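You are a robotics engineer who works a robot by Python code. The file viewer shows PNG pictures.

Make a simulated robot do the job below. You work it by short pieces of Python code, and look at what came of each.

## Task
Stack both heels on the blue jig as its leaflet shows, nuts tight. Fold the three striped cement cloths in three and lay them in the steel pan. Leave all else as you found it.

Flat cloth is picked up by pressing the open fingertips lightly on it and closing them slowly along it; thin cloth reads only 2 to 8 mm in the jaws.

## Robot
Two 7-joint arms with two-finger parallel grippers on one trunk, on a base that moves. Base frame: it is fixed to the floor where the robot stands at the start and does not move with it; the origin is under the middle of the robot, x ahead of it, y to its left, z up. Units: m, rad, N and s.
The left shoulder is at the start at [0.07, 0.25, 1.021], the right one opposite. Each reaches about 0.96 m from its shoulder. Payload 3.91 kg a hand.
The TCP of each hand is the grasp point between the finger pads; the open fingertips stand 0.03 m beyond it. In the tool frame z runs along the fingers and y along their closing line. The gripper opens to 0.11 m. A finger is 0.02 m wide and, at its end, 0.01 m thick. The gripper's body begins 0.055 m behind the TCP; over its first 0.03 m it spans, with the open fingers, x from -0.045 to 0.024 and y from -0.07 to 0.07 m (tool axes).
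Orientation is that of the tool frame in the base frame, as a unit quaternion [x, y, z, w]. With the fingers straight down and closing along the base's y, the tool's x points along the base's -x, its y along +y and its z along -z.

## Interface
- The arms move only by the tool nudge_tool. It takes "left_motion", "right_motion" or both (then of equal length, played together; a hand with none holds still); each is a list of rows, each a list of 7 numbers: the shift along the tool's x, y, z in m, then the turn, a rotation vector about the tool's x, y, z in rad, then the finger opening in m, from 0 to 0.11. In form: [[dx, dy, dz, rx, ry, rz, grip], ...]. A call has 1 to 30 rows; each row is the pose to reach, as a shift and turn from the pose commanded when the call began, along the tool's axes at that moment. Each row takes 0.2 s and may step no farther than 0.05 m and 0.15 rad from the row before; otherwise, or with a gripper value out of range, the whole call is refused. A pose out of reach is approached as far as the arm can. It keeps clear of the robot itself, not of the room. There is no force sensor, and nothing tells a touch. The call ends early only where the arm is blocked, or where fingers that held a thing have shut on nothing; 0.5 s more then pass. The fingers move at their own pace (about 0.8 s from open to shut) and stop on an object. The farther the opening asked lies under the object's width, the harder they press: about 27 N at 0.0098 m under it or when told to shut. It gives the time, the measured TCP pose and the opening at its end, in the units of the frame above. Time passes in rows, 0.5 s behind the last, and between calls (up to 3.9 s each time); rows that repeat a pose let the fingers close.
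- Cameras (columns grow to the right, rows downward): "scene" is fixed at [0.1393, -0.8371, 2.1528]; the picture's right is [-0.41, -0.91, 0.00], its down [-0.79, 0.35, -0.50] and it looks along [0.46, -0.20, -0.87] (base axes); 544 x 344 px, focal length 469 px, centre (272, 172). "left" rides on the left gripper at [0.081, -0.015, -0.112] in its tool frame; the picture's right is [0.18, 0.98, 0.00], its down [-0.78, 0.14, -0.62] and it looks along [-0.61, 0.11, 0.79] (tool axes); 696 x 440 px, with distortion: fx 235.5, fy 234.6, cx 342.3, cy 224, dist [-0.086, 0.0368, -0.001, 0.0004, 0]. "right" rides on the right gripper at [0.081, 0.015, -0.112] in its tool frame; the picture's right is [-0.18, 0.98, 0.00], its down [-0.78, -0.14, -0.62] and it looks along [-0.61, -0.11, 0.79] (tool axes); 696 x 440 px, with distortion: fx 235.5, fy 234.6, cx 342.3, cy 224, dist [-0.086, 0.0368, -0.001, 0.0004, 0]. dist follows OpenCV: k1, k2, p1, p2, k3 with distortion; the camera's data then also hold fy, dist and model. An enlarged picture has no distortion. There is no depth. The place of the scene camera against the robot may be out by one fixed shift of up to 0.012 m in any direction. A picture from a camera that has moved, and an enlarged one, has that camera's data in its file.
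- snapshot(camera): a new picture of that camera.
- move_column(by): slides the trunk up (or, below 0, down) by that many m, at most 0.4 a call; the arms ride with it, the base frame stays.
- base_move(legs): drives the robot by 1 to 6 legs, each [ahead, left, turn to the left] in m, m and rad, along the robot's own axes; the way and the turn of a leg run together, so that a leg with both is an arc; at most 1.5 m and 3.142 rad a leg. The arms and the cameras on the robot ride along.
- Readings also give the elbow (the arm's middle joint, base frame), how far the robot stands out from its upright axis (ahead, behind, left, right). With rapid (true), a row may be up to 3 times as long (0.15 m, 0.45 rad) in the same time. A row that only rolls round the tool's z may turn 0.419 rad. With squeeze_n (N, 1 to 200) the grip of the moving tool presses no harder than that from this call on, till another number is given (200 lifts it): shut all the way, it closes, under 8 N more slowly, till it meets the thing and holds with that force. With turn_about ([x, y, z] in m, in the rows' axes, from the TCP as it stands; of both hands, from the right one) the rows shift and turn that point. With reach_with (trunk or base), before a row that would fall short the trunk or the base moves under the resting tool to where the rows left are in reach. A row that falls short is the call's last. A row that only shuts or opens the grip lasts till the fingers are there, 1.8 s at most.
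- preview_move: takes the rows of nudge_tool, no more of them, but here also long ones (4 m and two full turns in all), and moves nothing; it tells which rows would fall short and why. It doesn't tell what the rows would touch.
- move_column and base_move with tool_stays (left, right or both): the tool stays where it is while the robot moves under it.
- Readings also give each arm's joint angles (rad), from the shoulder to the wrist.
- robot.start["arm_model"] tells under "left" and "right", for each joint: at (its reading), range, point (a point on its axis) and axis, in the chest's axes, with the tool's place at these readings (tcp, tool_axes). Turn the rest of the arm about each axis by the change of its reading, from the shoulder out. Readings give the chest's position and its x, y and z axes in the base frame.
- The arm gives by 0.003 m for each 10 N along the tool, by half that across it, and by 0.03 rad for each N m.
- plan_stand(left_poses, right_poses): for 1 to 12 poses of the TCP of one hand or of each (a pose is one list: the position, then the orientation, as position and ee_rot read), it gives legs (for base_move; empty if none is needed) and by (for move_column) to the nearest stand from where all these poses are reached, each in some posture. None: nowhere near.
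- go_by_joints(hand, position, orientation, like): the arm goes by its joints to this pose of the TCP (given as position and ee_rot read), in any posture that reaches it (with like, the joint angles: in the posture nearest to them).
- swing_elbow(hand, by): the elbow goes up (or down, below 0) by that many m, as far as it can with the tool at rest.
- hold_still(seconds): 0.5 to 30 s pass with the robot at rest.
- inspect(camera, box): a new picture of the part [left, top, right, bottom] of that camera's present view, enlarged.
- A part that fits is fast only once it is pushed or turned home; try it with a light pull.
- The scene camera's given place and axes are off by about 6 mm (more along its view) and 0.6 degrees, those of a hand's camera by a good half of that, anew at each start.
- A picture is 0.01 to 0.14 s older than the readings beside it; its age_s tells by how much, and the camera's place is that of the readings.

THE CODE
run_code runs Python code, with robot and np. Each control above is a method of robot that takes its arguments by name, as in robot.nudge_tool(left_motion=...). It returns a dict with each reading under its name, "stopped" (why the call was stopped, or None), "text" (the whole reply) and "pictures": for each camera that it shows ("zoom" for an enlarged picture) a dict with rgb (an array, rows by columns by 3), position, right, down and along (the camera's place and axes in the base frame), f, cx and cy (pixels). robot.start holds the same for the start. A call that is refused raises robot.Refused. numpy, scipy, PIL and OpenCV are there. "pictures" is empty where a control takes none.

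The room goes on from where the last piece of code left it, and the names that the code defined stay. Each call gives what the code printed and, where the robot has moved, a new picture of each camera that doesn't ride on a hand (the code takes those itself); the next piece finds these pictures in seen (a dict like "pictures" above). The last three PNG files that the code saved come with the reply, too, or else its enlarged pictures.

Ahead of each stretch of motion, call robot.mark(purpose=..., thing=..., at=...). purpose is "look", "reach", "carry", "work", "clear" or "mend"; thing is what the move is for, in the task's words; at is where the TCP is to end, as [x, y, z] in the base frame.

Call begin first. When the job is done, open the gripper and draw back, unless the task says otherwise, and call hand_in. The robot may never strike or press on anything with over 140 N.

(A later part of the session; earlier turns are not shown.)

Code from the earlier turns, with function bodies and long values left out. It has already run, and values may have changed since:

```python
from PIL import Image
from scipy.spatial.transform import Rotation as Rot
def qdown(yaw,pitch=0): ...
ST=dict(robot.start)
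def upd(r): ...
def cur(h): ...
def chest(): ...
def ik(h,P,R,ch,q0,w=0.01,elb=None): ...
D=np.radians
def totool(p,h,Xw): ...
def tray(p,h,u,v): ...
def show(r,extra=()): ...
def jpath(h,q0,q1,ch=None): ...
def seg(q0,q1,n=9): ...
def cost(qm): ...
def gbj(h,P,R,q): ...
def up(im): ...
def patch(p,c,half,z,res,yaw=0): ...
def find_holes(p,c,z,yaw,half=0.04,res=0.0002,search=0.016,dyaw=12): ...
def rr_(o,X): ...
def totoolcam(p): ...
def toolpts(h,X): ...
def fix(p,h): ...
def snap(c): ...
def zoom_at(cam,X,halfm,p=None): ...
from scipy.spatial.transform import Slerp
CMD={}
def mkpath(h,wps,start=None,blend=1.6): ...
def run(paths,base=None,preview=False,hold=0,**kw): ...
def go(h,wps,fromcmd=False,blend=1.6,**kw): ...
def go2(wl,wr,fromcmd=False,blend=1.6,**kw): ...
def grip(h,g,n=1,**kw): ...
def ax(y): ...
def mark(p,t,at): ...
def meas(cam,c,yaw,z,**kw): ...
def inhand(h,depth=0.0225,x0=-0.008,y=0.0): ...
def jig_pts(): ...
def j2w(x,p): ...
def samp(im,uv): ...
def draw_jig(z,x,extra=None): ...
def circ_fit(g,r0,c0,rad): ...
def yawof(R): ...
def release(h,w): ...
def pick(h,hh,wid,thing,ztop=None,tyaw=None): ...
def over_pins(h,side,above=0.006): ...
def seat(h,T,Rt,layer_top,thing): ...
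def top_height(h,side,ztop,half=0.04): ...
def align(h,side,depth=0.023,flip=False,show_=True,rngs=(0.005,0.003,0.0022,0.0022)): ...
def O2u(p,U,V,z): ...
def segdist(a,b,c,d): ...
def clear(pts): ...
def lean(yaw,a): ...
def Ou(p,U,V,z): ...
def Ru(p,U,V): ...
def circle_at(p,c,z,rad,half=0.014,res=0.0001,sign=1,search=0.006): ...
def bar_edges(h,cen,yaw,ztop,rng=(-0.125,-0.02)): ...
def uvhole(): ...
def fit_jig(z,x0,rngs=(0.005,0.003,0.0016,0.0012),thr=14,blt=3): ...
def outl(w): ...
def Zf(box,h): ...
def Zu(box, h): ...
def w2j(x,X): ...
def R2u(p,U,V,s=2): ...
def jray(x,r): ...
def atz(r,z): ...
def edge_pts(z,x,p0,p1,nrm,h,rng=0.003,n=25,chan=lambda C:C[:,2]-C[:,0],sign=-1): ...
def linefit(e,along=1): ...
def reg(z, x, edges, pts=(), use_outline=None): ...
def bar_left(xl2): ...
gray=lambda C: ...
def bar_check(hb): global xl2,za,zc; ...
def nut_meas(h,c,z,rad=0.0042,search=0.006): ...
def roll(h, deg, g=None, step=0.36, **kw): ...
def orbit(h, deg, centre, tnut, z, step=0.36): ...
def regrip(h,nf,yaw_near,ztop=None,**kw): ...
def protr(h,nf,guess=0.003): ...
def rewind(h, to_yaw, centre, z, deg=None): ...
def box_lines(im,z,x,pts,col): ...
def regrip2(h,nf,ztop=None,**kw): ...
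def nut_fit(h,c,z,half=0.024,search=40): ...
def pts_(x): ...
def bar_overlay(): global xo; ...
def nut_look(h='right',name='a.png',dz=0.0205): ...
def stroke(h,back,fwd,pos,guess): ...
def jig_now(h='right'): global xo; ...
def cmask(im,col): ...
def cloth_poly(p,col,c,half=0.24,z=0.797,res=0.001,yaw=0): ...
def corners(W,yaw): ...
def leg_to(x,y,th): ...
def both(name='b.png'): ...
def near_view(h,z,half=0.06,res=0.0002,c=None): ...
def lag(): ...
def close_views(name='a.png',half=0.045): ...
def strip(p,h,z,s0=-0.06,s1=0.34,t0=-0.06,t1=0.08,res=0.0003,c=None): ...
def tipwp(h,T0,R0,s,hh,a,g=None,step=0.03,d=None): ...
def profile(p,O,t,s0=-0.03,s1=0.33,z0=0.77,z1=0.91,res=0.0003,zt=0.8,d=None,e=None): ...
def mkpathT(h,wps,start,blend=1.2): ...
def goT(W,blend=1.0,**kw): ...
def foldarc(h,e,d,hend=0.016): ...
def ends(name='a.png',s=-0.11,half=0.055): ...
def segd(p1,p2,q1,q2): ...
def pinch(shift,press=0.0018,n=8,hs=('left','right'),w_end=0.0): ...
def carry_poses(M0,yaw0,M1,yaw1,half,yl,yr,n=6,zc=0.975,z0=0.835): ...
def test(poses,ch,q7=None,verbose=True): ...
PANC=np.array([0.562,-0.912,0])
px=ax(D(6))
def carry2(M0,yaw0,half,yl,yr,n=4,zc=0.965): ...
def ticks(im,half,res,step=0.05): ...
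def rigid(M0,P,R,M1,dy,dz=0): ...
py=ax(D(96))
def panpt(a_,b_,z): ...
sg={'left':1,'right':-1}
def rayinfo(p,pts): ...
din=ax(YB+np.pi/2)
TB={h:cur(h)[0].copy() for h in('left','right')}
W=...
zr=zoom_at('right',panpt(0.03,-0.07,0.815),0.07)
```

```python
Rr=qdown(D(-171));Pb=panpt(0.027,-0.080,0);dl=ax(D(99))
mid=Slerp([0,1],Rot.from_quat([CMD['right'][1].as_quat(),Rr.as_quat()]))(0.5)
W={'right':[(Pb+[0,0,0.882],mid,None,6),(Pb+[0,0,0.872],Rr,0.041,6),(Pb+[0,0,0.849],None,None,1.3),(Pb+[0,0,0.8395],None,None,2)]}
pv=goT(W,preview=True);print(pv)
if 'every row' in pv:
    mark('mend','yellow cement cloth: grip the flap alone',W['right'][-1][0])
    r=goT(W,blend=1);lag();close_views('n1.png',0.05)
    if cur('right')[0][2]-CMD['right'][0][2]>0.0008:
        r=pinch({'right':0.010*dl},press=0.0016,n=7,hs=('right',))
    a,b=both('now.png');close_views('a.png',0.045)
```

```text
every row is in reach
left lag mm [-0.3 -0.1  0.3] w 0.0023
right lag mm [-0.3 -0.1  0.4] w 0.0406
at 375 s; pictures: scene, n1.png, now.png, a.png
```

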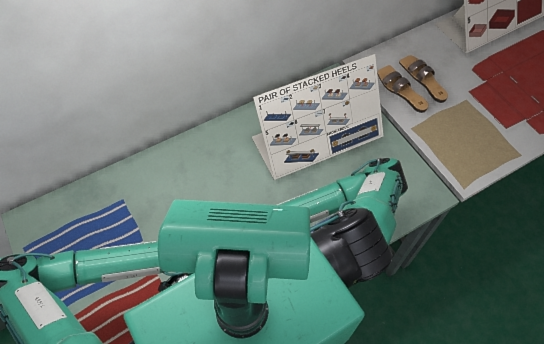

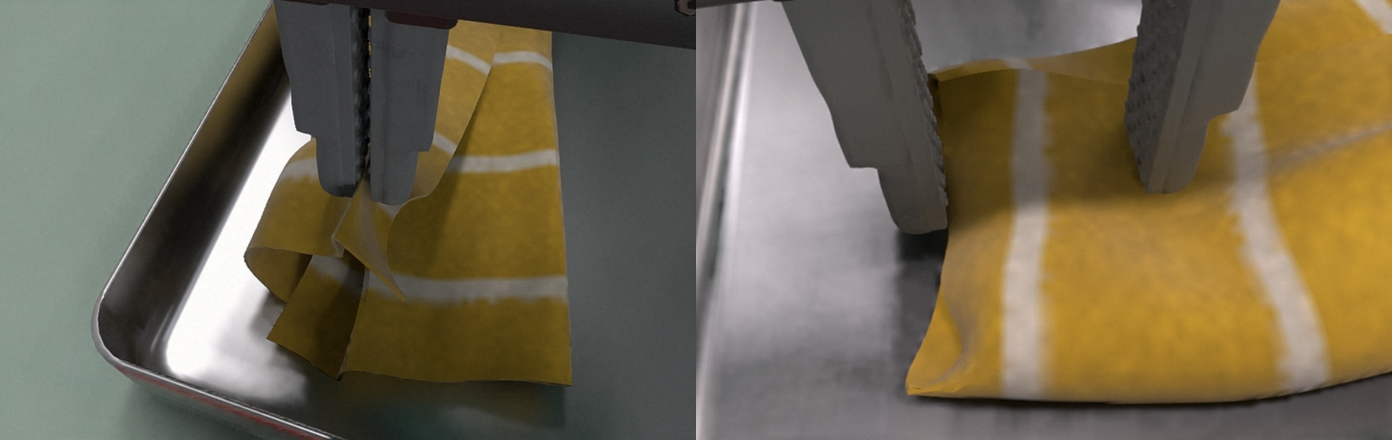

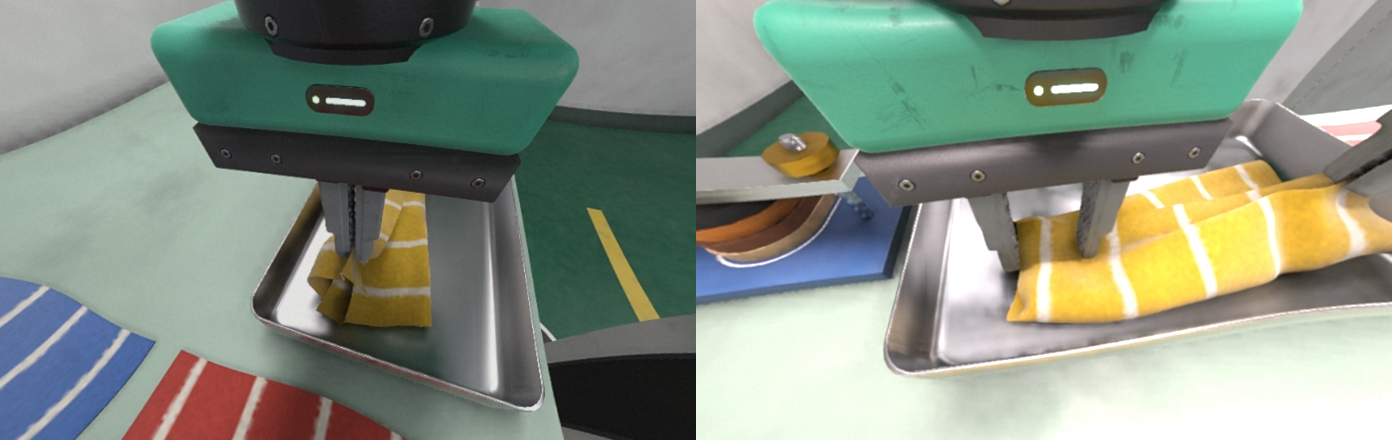

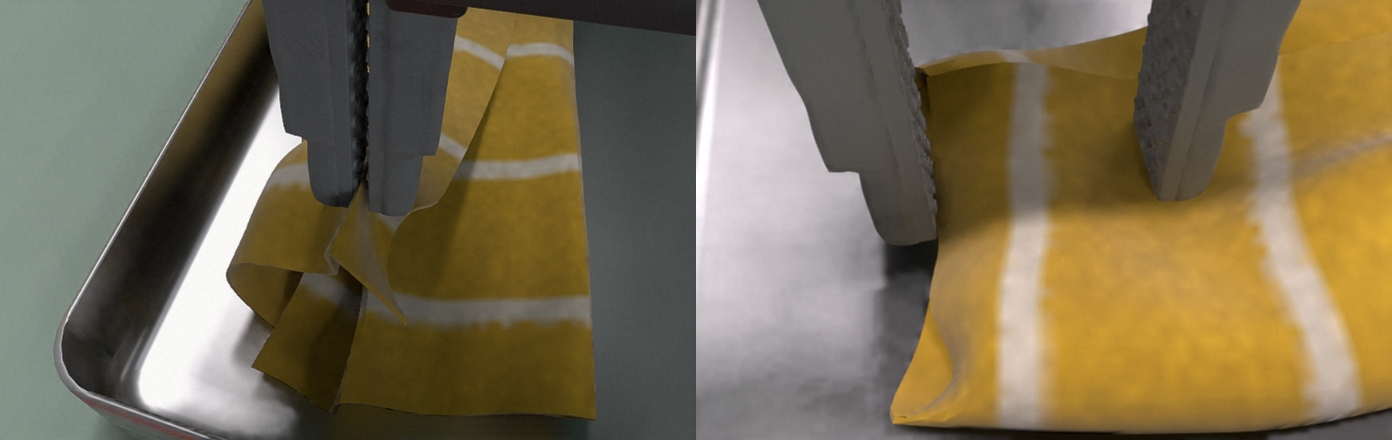

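```python
Pb=panpt(0.027,-0.080,0)+0.013*dl
W={'right':[(Pb-0.013*dl+[0,0,0.858],None,None,1.3),(Pb+[0,0,0.858],None,None,1),(Pb+[0,0,0.846],None,None,1),(Pb+[0,0,0.8375],None,None,1.6)]}
mark('mend','yellow cement cloth: grip the flap alone',W['right'][-1][0])
r=goT(W,blend=0.4);lag();close_views('n1.png',0.05)
```

```text
left lag mm [-0.4  0.   0.5] w 0.0023
right lag mm [0.4 0.9 1.4] w 0.0406
at 377 s; pictures: scene, n1.png
```

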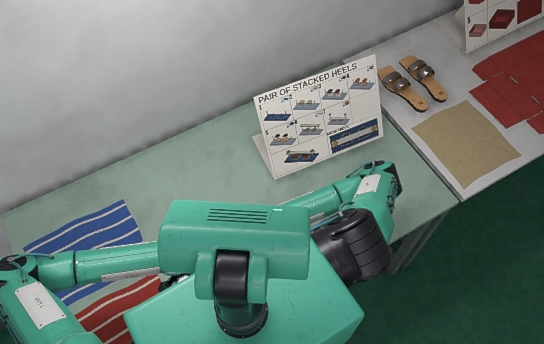

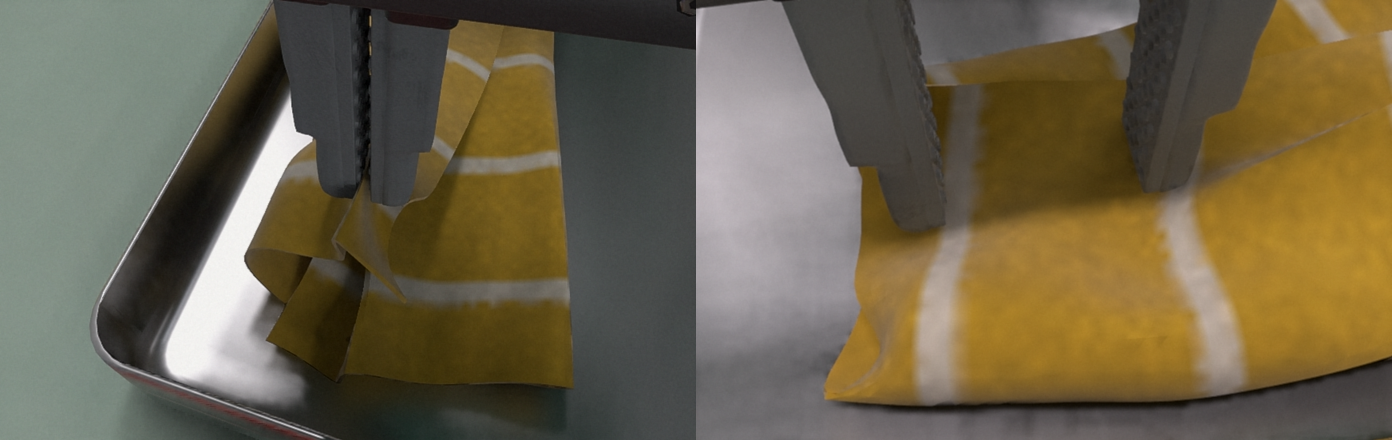

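```python
mark('mend','yellow cement cloth: grip the flap alone',cur('right')[0]+[0,0,0.05])
r=pinch({'right':0.003*dl},press=0.0014,n=7,hs=('right',));close_views('n1.png',0.045)
Pr=cur('right')[0]
r=goT({'right':[(Pr+[0,0,0.05]+0.015*px,None,None,3)]},blend=0.5);lag()
a,b=both('now.png');close_views('a.png',0.07)
print({h:(round((cur(h)[0]-PANC)@px,4),round((cur(h)[0]-PANC)@py,4),cur(h)[0][2]) for h in TB})
```

```text
left lag mm [-0.3 -0.1  0.3] w 0.0023
right lag mm [-0.2 -0.1  1.7] w 0.002
left lag mm [-0.3 -0.1  0.5] w 0.0023
right lag mm [0.4 0.1 0.2] w 0.002
{'left': (np.float64(0.0383), np.float64(0.0936), np.float64(0.8909)), 'right': (np.float64(0.0413), np.float64(-0.064), np.float64(0.8894))}
at 381 s; pictures: scene, n1.png, now.png, a.png
```

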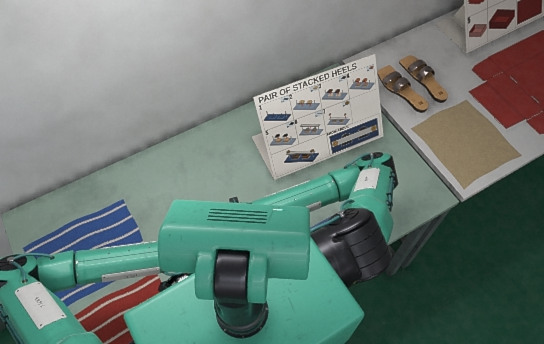

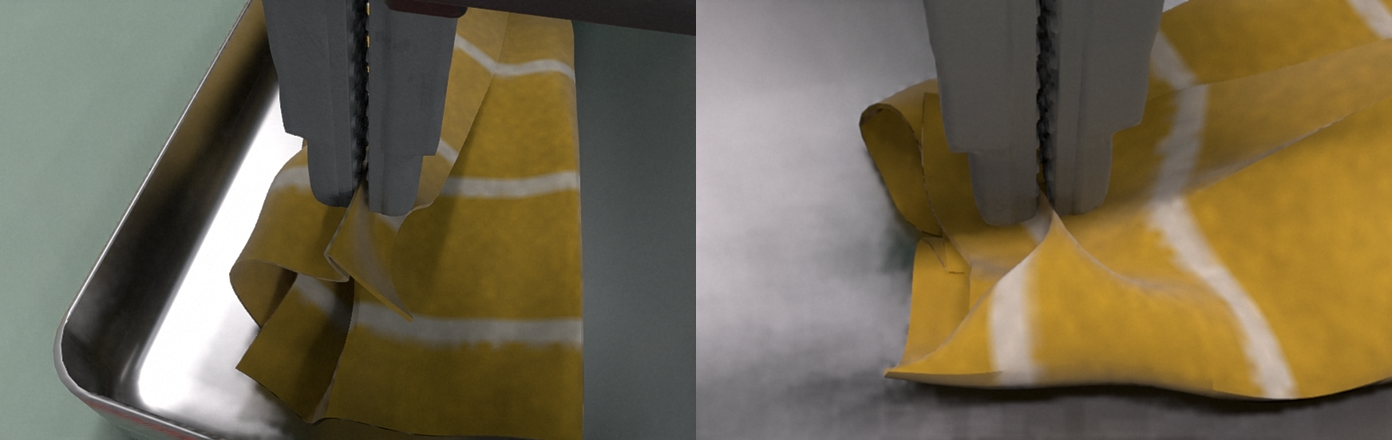

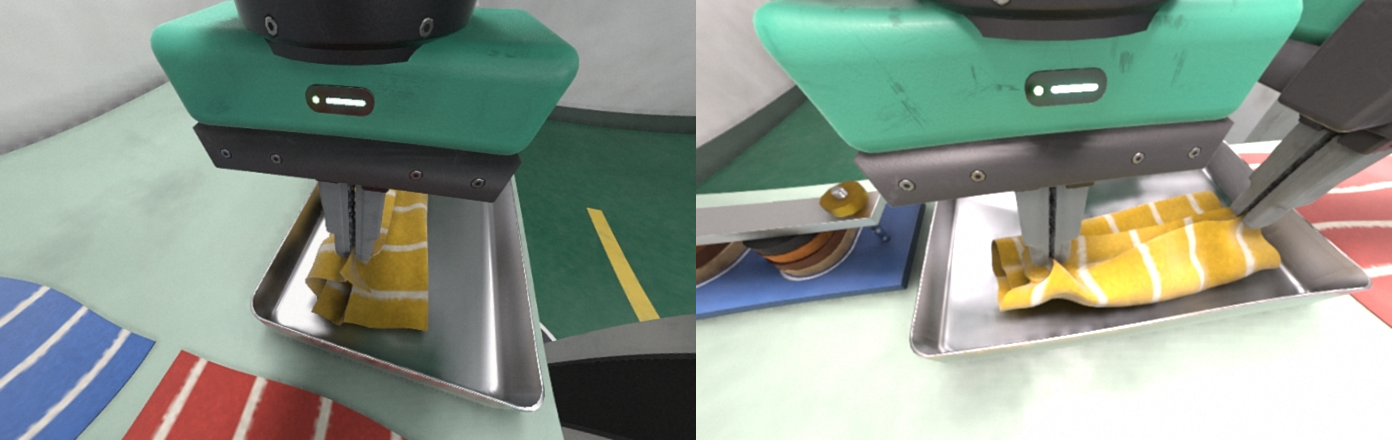

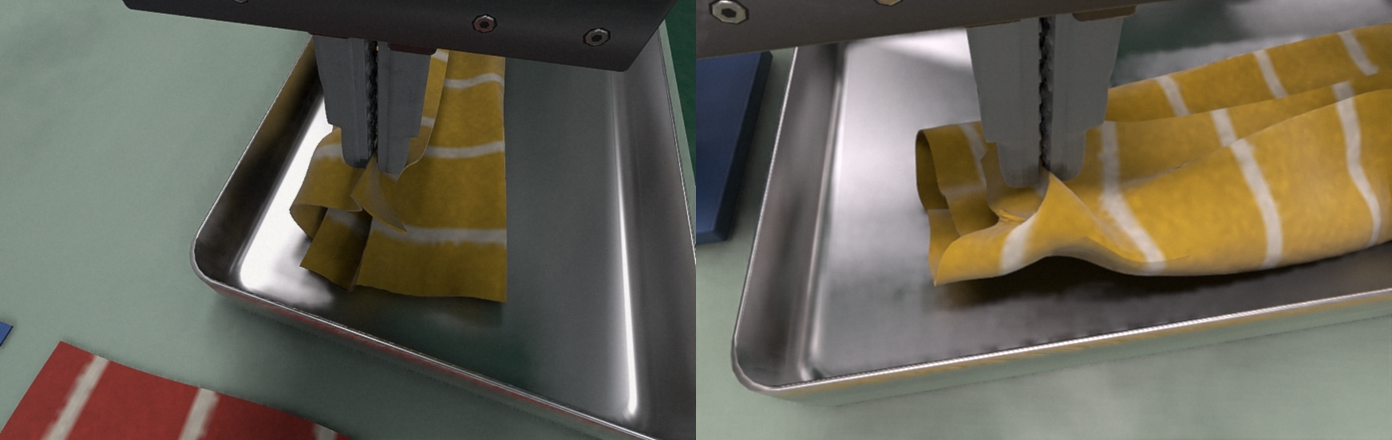

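```python
CY=D(6);u=ax(CY);v=ax(CY+np.pi/2)
Mh=(CMD['left'][0]+CMD['right'][0])/2;dline=CMD['right'][0]-CMD['left'][0];Y0=np.arctan2(dline[1],dline[0]);DH=np.linalg.norm(dline[:2]);print(np.degrees(Y0),DH)
DY=CY-Y0;M1=np.array([0.720,-0.768,0])+DH/2*u
W={h:[] for h in CMD}
for t,tr,dz,n in((0.06,0.0,0.08,2),(0.2,0.1,0.16,2.3),(0.42,0.33,0.22,3),(0.72,0.67,0.255,4),(1,1,0.26,4)):
    for h in W:
        P,R=rigid(Mh,*CMD[h],Mh+(M1-Mh)*t,DY*tr,dz-(0.005*t if h=='right' else 0));W[h].append((P,R,None,n))
print(W['left'][-1][0],W['right'][-1][0]);pv=goT(W,preview=True);print(pv)
q={h:np.array(ST[h+'_joint angles']) for h in W}
for i in range(5):
    s='';pp={}
    for h in q:
        q[h],e,pts,m=ik(h,W[h][i][0],W[h][i][1],chest(),q[h]);pp[h]=pts;s+=' %s %s e%.3f m%.2f elb%s'%(h[0],q[h].round(2),e,m,np.round(pts[3],2))
    print(s,'d%.3f'%segd(pp['left'][3],pp['left'][5],pp['right'][3],pp['right'][5]))
```

```text
-83.14093793623086 0.15774403705674
[ 0.72   -0.768   1.1504] [ 0.8769 -0.7515  1.1442]
every row is in reach
 l [ 1.3   0.37 -1.85  2.18 -2.    1.42 -2.74] e0.000 m0.26 elb[ 0.65 -0.44  1.22] r [ 0.76  0.72 -1.31  2.33 -2.22  1.74  1.46] e0.000 m0.18 elb[ 0.62 -1.33  1.11] d0.158
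 l [ 1.42  0.43 -1.71  2.25 -1.81  1.5  -2.63] e0.000 m0.27 elb[ 0.65 -0.42  1.27] r [ 0.94  0.64 -1.21  2.3  -1.98  1.86  1.33] e0.000 m0.15 elb[ 0.67 -1.3   1.14] d0.158
 l [ 1.5   0.48 -1.6   2.25 -1.66  1.56 -2.34] e0.000 m0.26 elb[ 0.64 -0.4   1.31] r [ 1.11  0.52 -1.16  2.1  -1.84  1.9   0.91] e0.000 m0.10 elb[ 0.71 -1.25  1.18] d0.158
 l [ 1.56  0.5  -1.54  2.17 -1.57  1.6  -1.91] e0.000 m0.34 elb[ 0.64 -0.4   1.33] r [ 1.27  0.33 -1.2   1.74 -1.82  1.87  0.24] e0.000 m0.13 elb[ 0.75 -1.18  1.22] d0.158
 l [ 1.56  0.48 -1.54  2.02 -1.56  1.6  -1.52] e0.000 m0.41 elb[ 0.64 -0.41  1.33] r [ 1.37  0.13 -1.26  1.36 -1.83  1.8  -0.41] e0.000 m0.21 elb[ 0.76 -1.1   1.26] d0.145
at 381 s; pictures: scene
```

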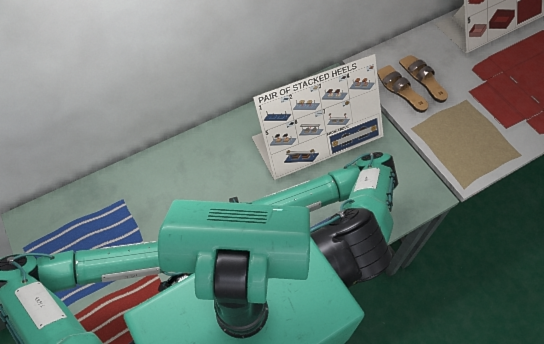

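```python
mark('mend','yellow cement cloth: lift it open',W['left'][-1][0])
r=goT(W,blend=1.2,hold=1);lag();show(r)
a,b=both('now.png')
zs=zoom_at('scene',[0.75,-0.8,0.95],0.3);Image.fromarray(zs['rgb']).resize((1088,688)).save('b.png')
```

```text
left lag mm [-0.1  2.9 -0.3] w 0.0023
right lag mm [ 0.   0.4 -0.5] w 0.002
t 385.1 stopped None
left [ 0.7199 -0.7651  1.1501] ypr [12.2  0.  -0.3] w 0.0023 q [ 1.54  0.49 -1.51  2.04 -1.57  1.62 -1.51] elb [ 0.64 -0.4   1.32]
right [ 0.8769 -0.7511  1.1437] ypr [-82.3   0.2   0. ] w 0.002 q [ 1.45  0.16 -1.38  1.38 -1.73  1.71 -0.37] elb [ 0.77 -1.1   1.29]
base [0.2643, -0.8804, 0.137] chest [0.2722, -0.8753, 1.3309]
at 386 s; pictures: scene, now.png, b.png
```

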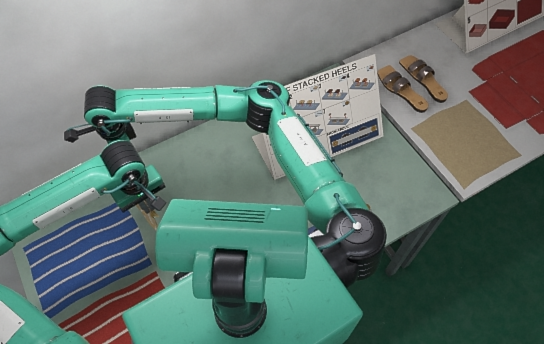

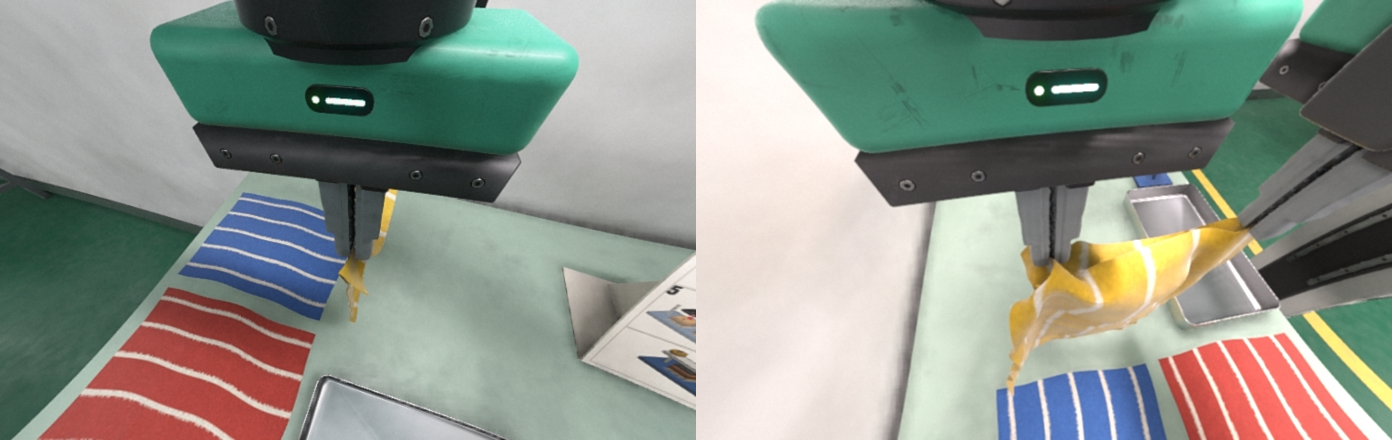

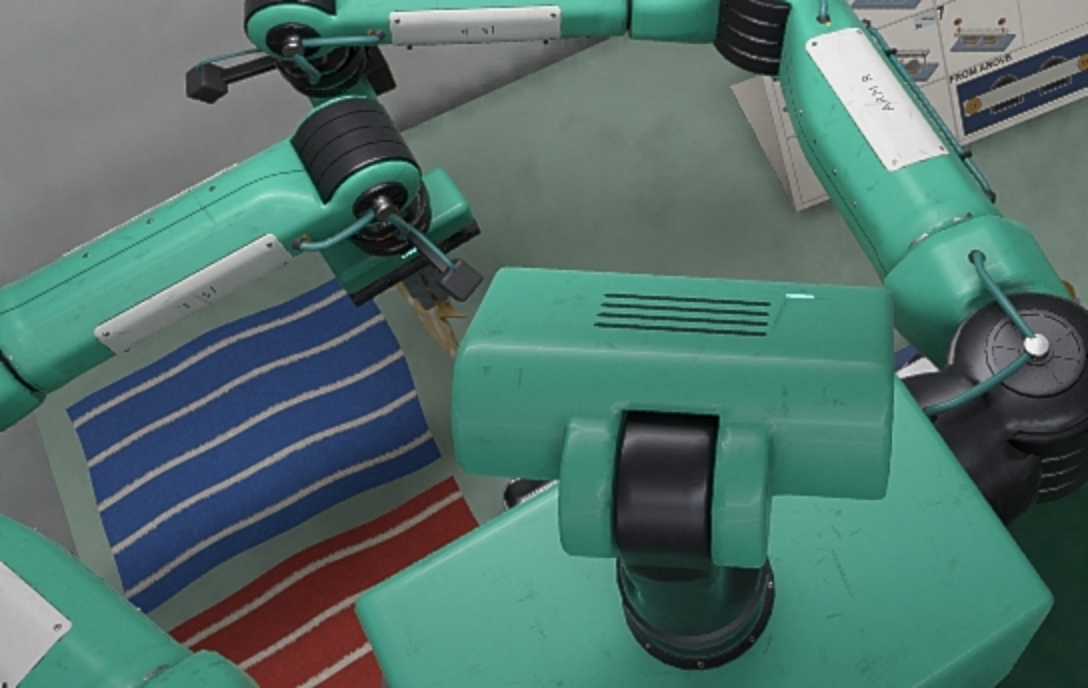

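```python
TT={'left':np.r_[CMD['left'][0][:2],0.8335],'right':np.r_[CMD['right'][0][:2],0.8275]}
W={h:[(TT[h]-s_*v+[0,0,hh],None,None,n) for s_,hh,n in((0.016,0.295,1),(0.105,0.205,3.5),(0.195,0.115,3.5),(0.272,0.035,3.2),(0.296,0.004,1.7))] for h in TT}
pv=goT(W,preview=True);print(pv)
if 'every row' in pv:
    mark('mend','yellow cement cloth: lay it flat',W['left'][-1][0])
    r=goT(W,blend=1);lag();show(r)
    a,b=both('now.png')
    T0={h:np.r_[cur(h)[0][:2],TT[h][2]-0.03] for h in TT}
    Image.fromarray(np.vstack([strip(b,'right',0.798,t0=-0.17,t1=0.10,res=0.0004,c=T0['right']),strip(a,'left',0.803,t0=-0.06,t1=0.15,res=0.0004,c=T0['left'])])).save('s.png')
```

```text
every row is in reach
left lag mm [-0.8 -0.6  0.7] w 0.0023
right lag mm [ 0.3 -0.5  0.6] w 0.002
t 390.4 stopped None
left [ 0.7501 -1.063   0.8382] ypr [11.9  0.3 -0.3] w 0.0023 q [ 1.08 -0.34 -1.83  1.01 -1.93  1.25 -1.6 ] elb [ 0.64 -0.72  1.15]
right [ 0.9081 -1.0464  0.8321] ypr [-82.   -0.1  -0.1] w 0.002 q [ 1.03  0.66 -1.54  1.38 -1.95  1.21 -0.79] elb [ 0.68 -1.3   1.16]
base [0.2643, -0.8804, 0.137] chest [0.2722, -0.8785, 1.3309]
at 390 s; pictures: scene, now.png, s.png
```

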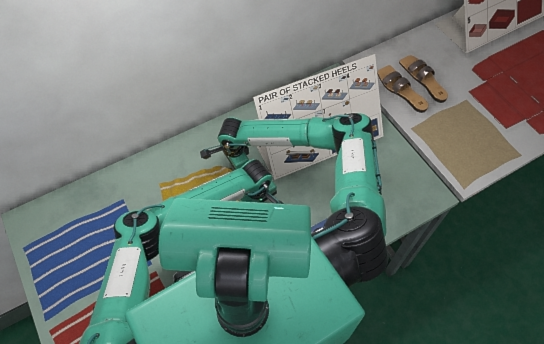

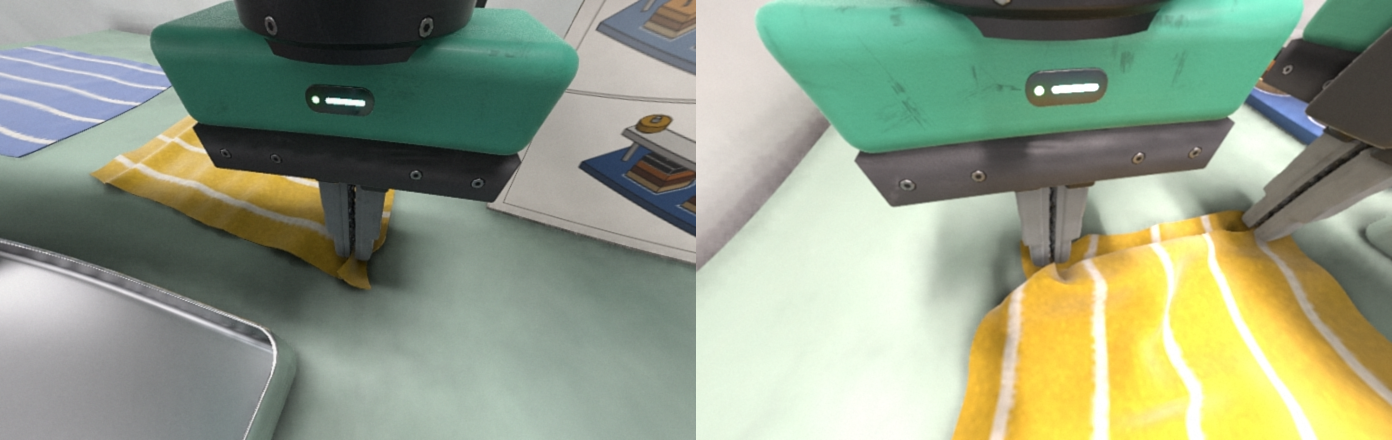

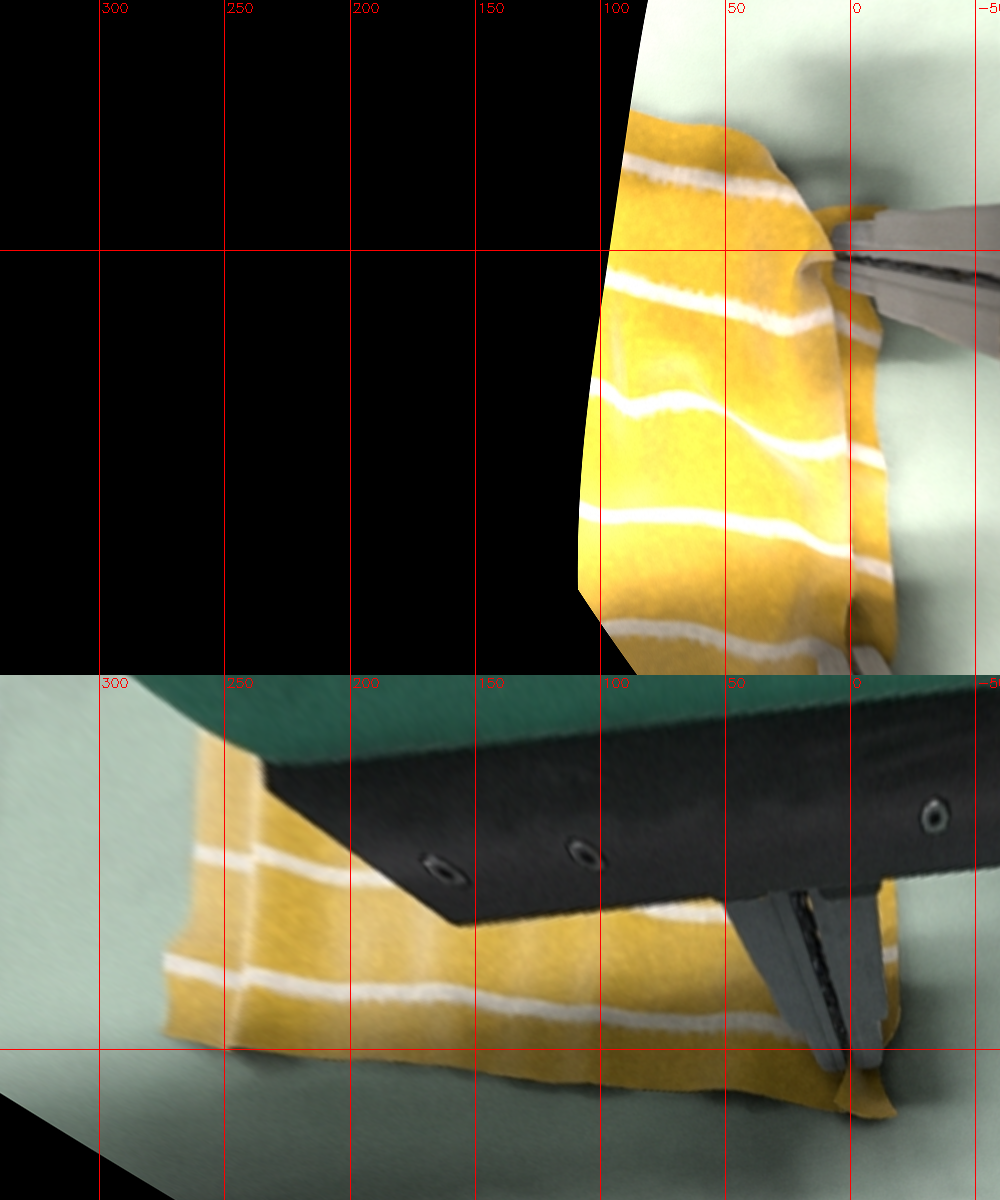

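```python
zl=zoom_at('left',T0['left']+0.245*v+0.04*u,0.05);Image.fromarray(up(zl['rgb'])).resize((1392,880),Image.LANCZOS).save('a.png')
zs=zoom_at('scene',T0['left']+0.22*v+0.19*u,0.09);Image.fromarray(zs['rgb']).resize((1088,688),Image.LANCZOS).save('b.png')
zl=zoom_at('left',T0['left']+0.13*v+0.02*u,0.1);Image.fromarray(up(zl['rgb'])).resize((1392,880),Image.LANCZOS).save('c.png')
```

```text
at 390 s; pictures: a.png, b.png, c.png
```

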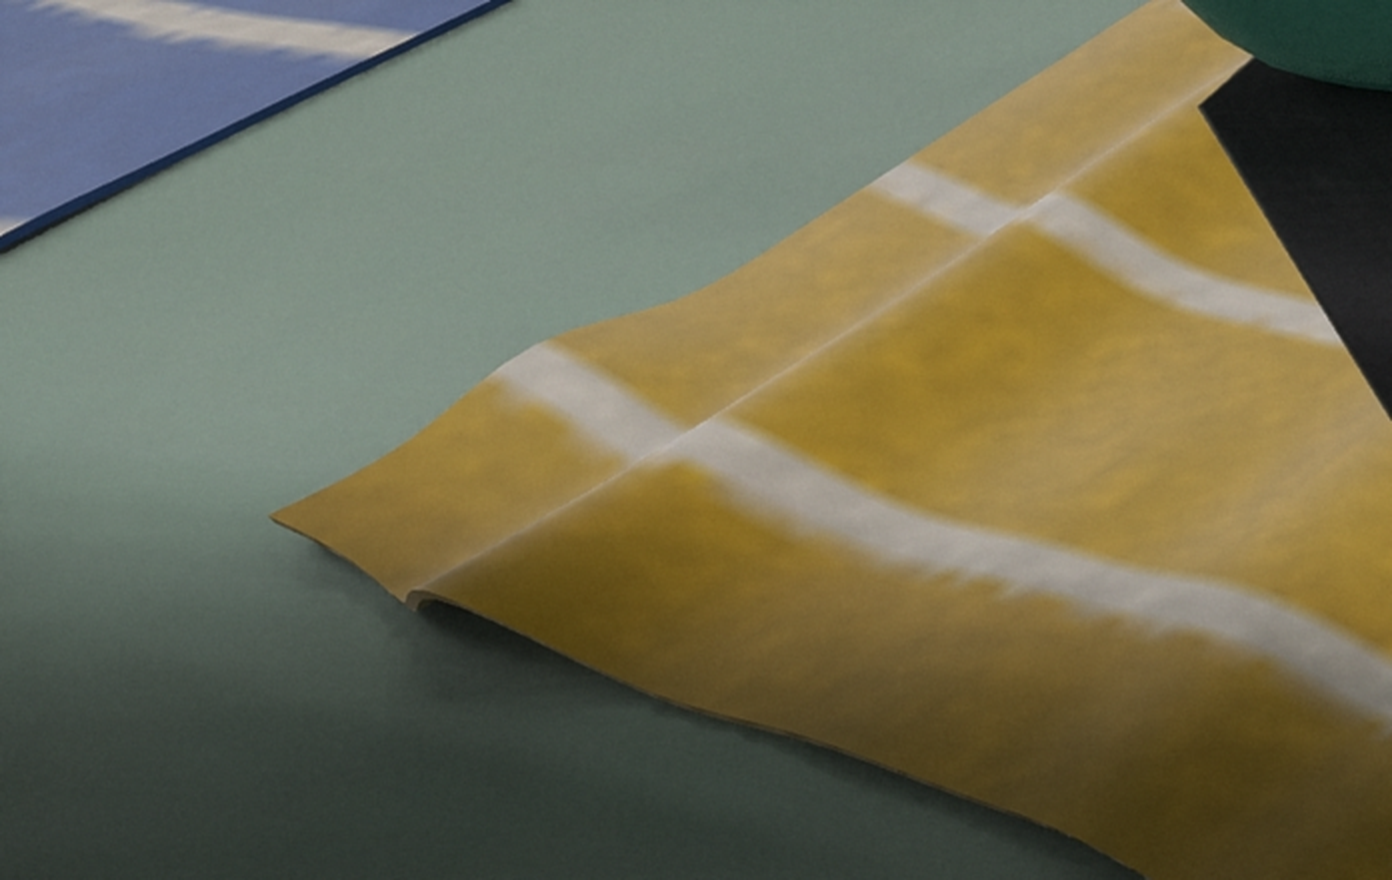

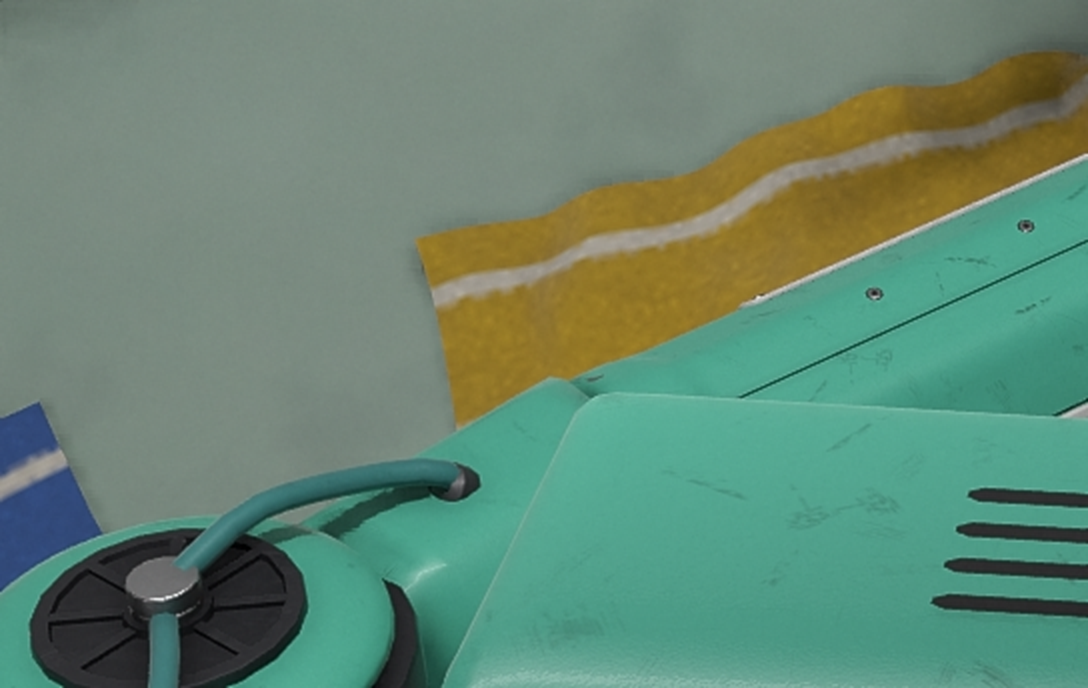

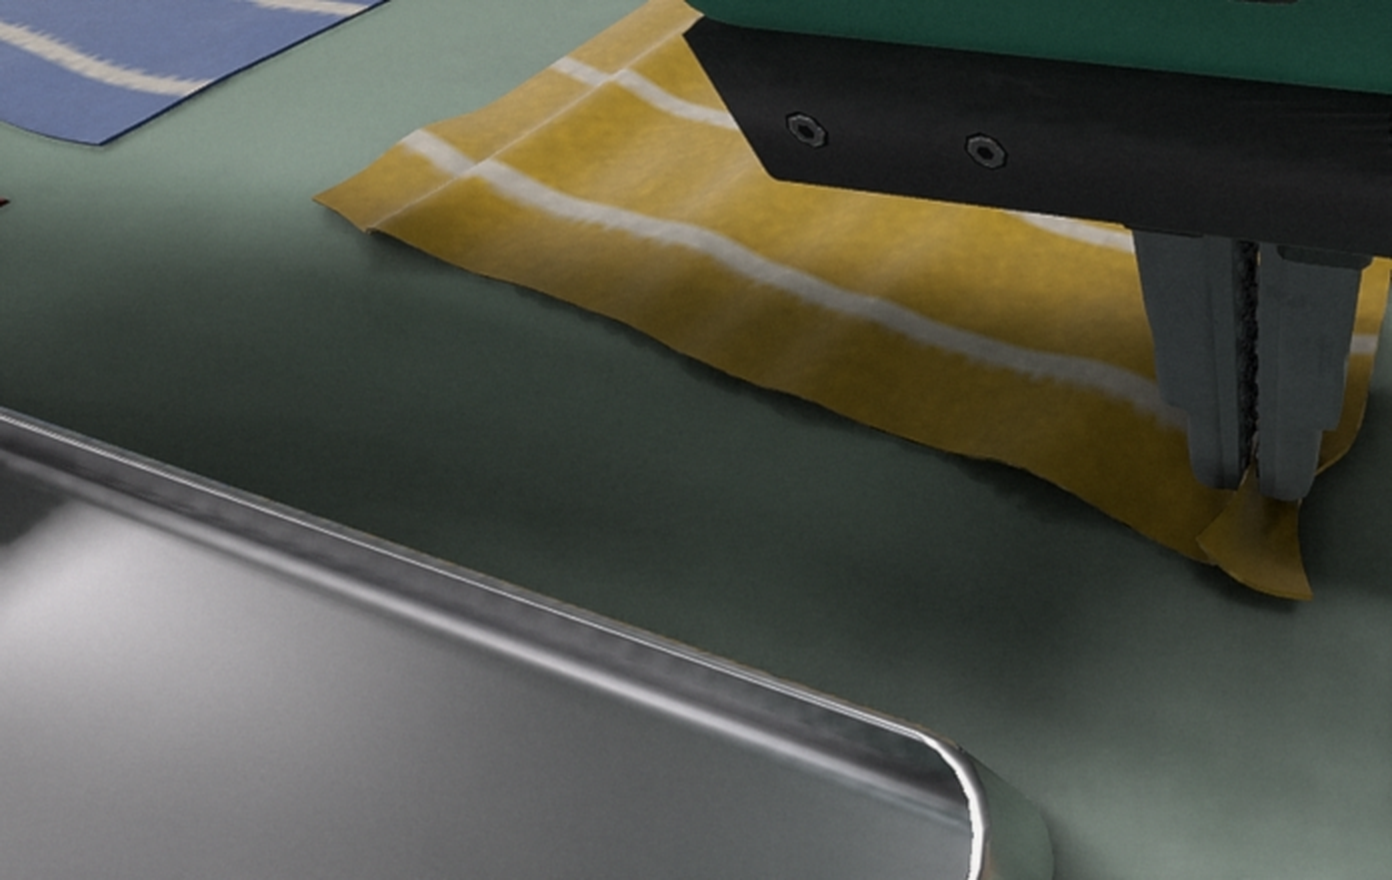

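```python
Pr=np.r_[CMD['right'][0][:2],0];Rr=qdown(CY-np.pi);mid=Slerp([0,1],Rot.from_quat([CMD['right'][1].as_quat(),Rr.as_quat()]))(0.5)
W={'right':[(Pr+[0,0,0.8262],None,None,1.2),(Pr+0.019*u+[0,0,0.8262],None,0.043,4),(Pr+0.019*u+[0,0,0.827],None,None,0.6),(Pr+0.022*u+[0,0,0.85],None,None,1.2),(Pr+0.028*u+0.004*v+[0,0,0.858],mid,None,6),(Pr+0.034*u+0.008*v+[0,0,0.852],Rr,None,6)]}
pv=goT(W,preview=True);print(pv)
if 'every row' in pv:
    mark('mend','yellow cement cloth: grip the far corner anew',W['right'][-1][0])
    r=goT(W,blend=0.5);lag()
    a,b=both('now.png')
    Image.fromarray(np.vstack([strip(b,'right',0.798,t0=-0.10,t1=0.12,res=0.0003,c=T0['right'])])).save('s.png')
```

```text
every row is in reach
left lag mm [-0.7 -0.5  0.7] w 0.0023
right lag mm [ 0.7 -0.4  0. ] w 0.0425
at 395 s; pictures: scene, now.png, s.png
```

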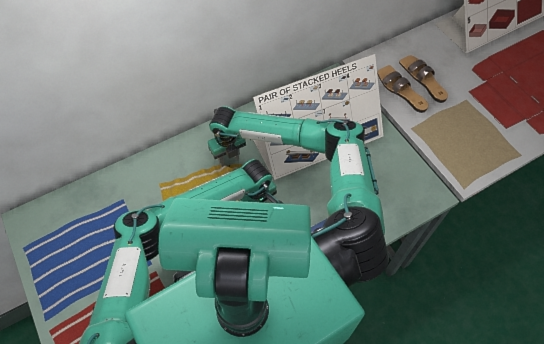

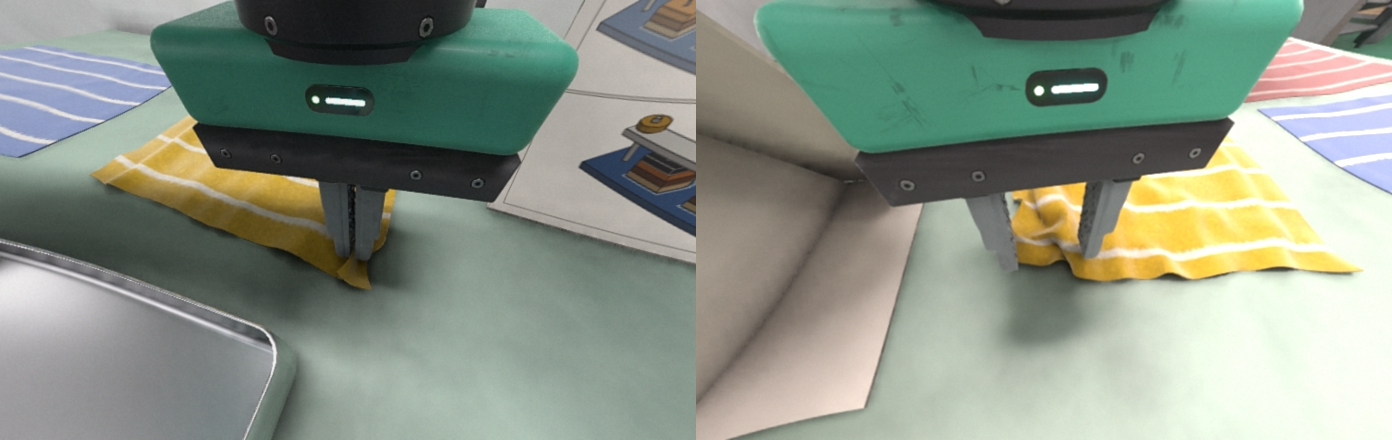

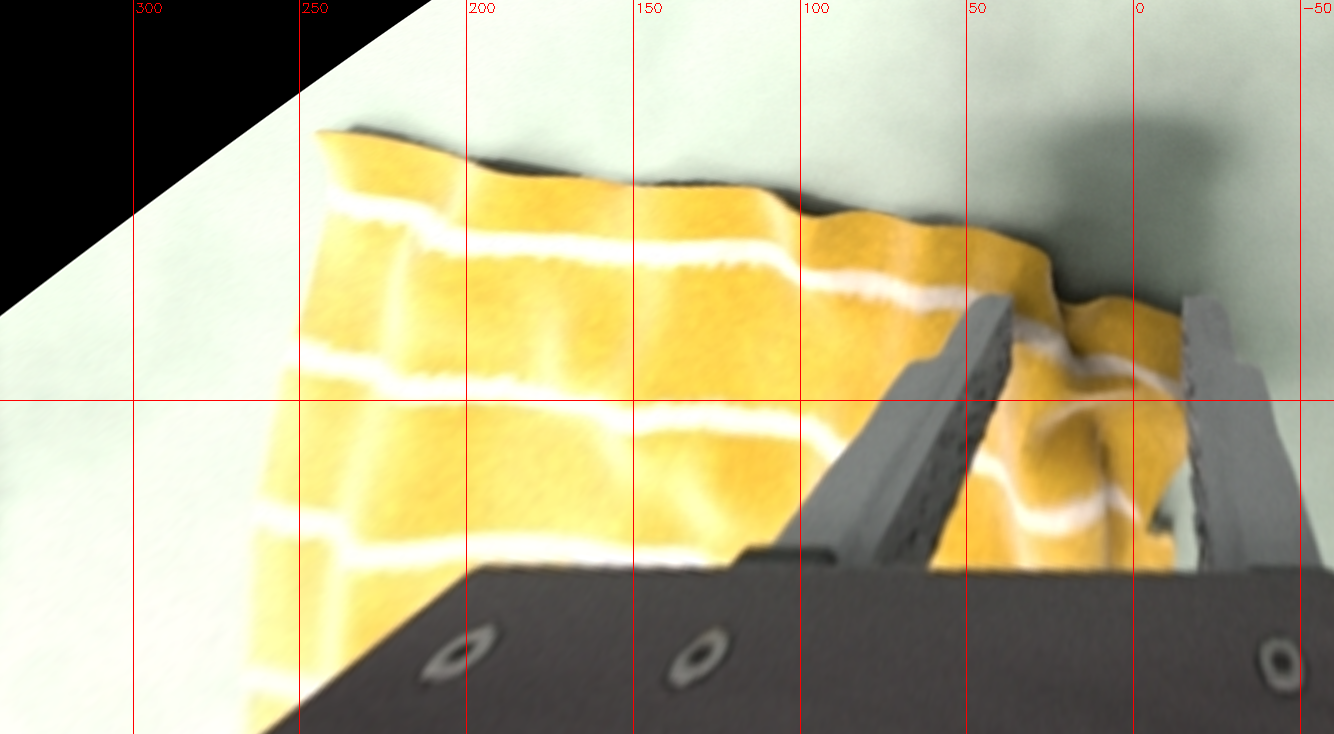

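```python
Pl=np.r_[CMD['left'][0][:2],0];T0r=np.r_[T0['right'][:2],0];dl=ax(yawof(CMD['left'][1])+np.pi/2)
A_l=T0r+0.228*v+0.053*u+[0.004,-0.002,0];A_r=T0r-0.004*v+0.014*u
Rl=qdown(CY)
W={'left':[(Pl+[0,0,0.8325],None,None,1),(Pl-0.016*dl+[0,0,0.8325],None,0.036,3.5),(Pl-0.016*dl+[0,0,0.8335],None,None,0.5),(Pl-0.008*dl+[0,0,0.87],None,None,1.3),(Pl+0.13*v+0.03*u+[0,0,0.885],Rl,0.02,3.5),(A_l+[0,0,0.865],None,0.013,5),(A_l+[0,0,0.842],None,None,1.2),(A_l+[0,0,0.8315],None,None,2)],
   'right':[(CMD['right'][0],None,None,11),(A_r+[0,0,0.85],None,0.013,3.8),(A_r+[0,0,0.835],None,None,1.2),(A_r+[0,0,0.8255],None,None,2)]}
pv=goT(W,preview=True);print(pv)
if 'every row' in pv:
    mark('mend','yellow cement cloth: pull the wrinkles out',W['left'][-1][0])
    r=goT(W,blend=0.8);lag();show(r)
    a,b=both('now.png');close_views('a.png',0.06)
```

```text
left hand would fall short: row 4, 5, 6 (row 4: the arm would meet the robot's body; short by 0.005 m and 0.0 rad; another posture of the arm reaches the last pose; with reach_with the robot looks for a place from which the rows are in reach)
at 395 s; pictures: scene
```

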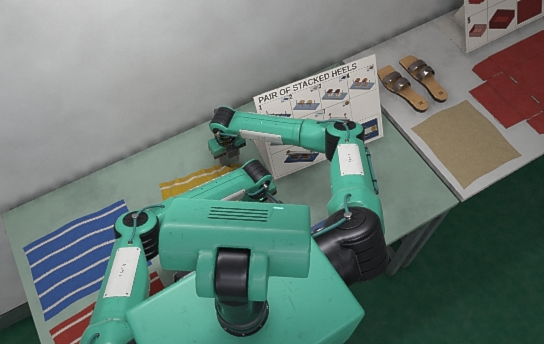

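```python
W['left']=[(Pl+[0,0,0.8338],None,None,1),(Pl-0.002*dl+[0,0,0.8338],None,0.034,3.5),(Pl-0.002*dl+[0,0,0.8345],None,None,0.5),(Pl+0.004*dl+[0,0,0.87],None,None,1.3)]+W['left'][4:]
pv=goT(W,preview=True);print(pv)
if 'every row' in pv:
    mark('mend','yellow cement cloth: pull the wrinkles out',W['left'][-1][0])
    r=goT(W,blend=0.8);lag();show(r)
    a,b=both('now.png');close_views('a.png',0.06)
```

```text
every row is in reach
left lag mm [ 0.2 -0.8  1.2] w 0.0121
right lag mm [-0.  -0.6  1.6] w 0.0125
t 399.1 stopped None
left [ 0.9412 -0.8169  0.8327] ypr [ 5.7  0.1 -0.5] w 0.0121 q [ 1.16 -0.04 -1.74  0.75 -1.75  1.17 -2.32] elb [ 0.67 -0.6   1.17]
right [ 0.9224 -1.0495  0.8271] ypr [-174.    -0.1    0.3] w 0.0125 q [ 0.94  0.63 -1.36  1.31 -2.03  1.28  0.73] elb [ 0.67 -1.3   1.14]
base [0.2643, -0.8804, 0.137] chest [0.272, -0.8774, 1.3312]
at 399 s; pictures: scene, now.png, a.png
```

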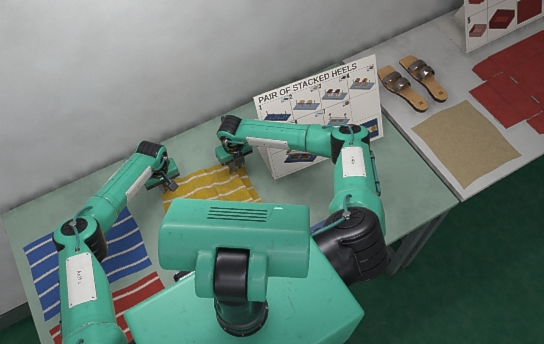

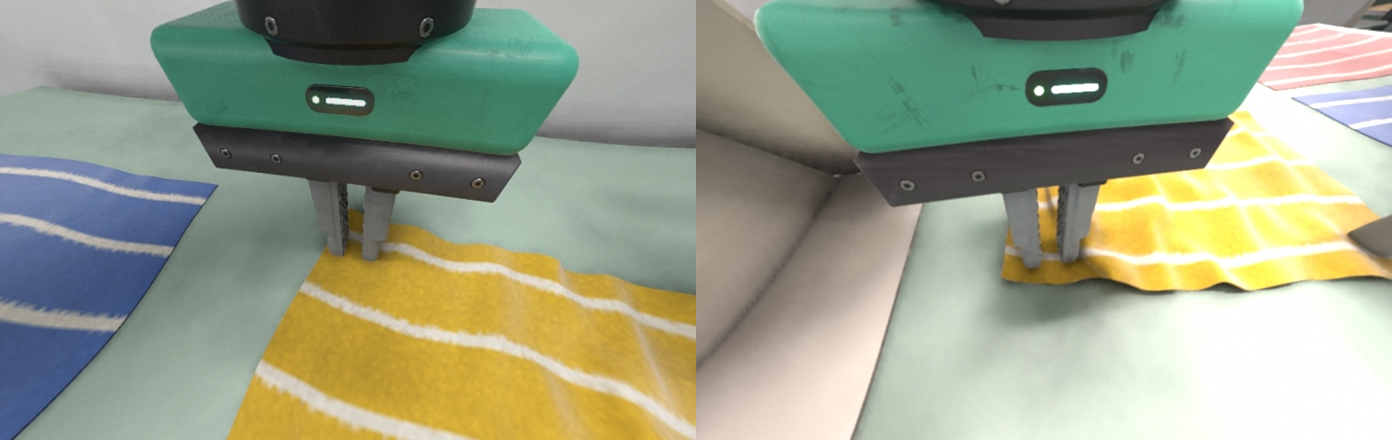

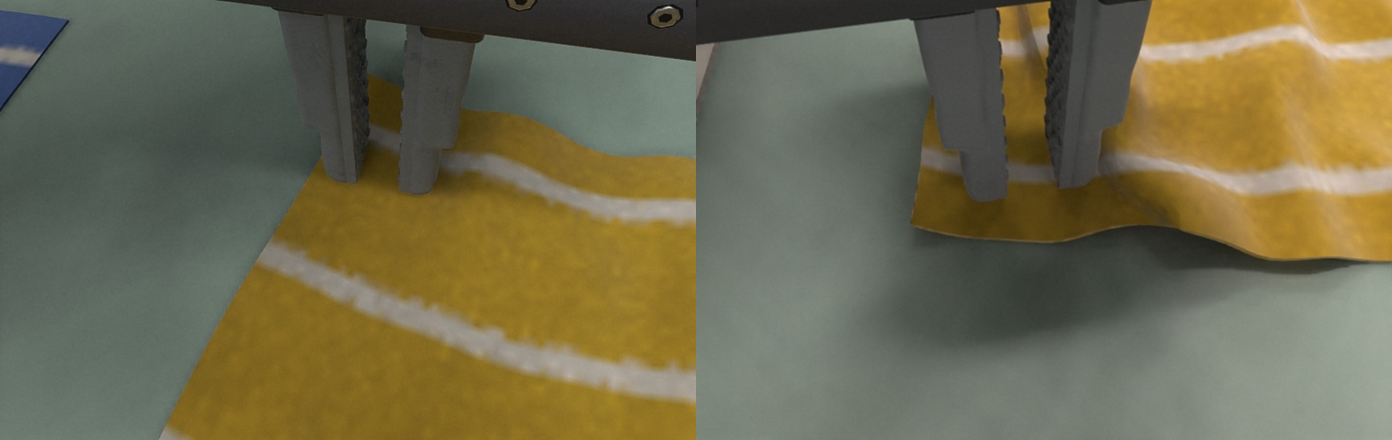

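```python
W={'left':[(CMD['left'][0]+[0,0,-0.0005],None,None,0.5),(CMD['left'][0]+0.045*v+0.003*u+[0,0,-0.0005],None,None,5)],'right':[(CMD['right'][0]+[0,0,-0.0007],None,None,0.5),(CMD['right'][0]+[0,0,-0.0007],None,None,5)]}
mark('mend','yellow cement cloth: pull the wrinkles out',W['left'][-1][0])
r=goT(W,blend=0.5);lag()
a,b=both('now.png')
Image.fromarray(np.hstack([ticks(patch(a,T0r+0.14*v-0.06*u,0.19,0.803,0.00055,CY)[0],0.19,0.00055),ticks(patch(b,T0r+0.14*v-0.06*u,0.19,0.798,0.00055,CY)[0],0.19,0.00055)])).save('s.png')
```

```text
left lag mm [ 0.2 -3.2  1.7] w 0.0113
right lag mm [ 0.1 -0.3  2.2] w 0.0125
at 401 s; pictures: scene, now.png, s.png
```

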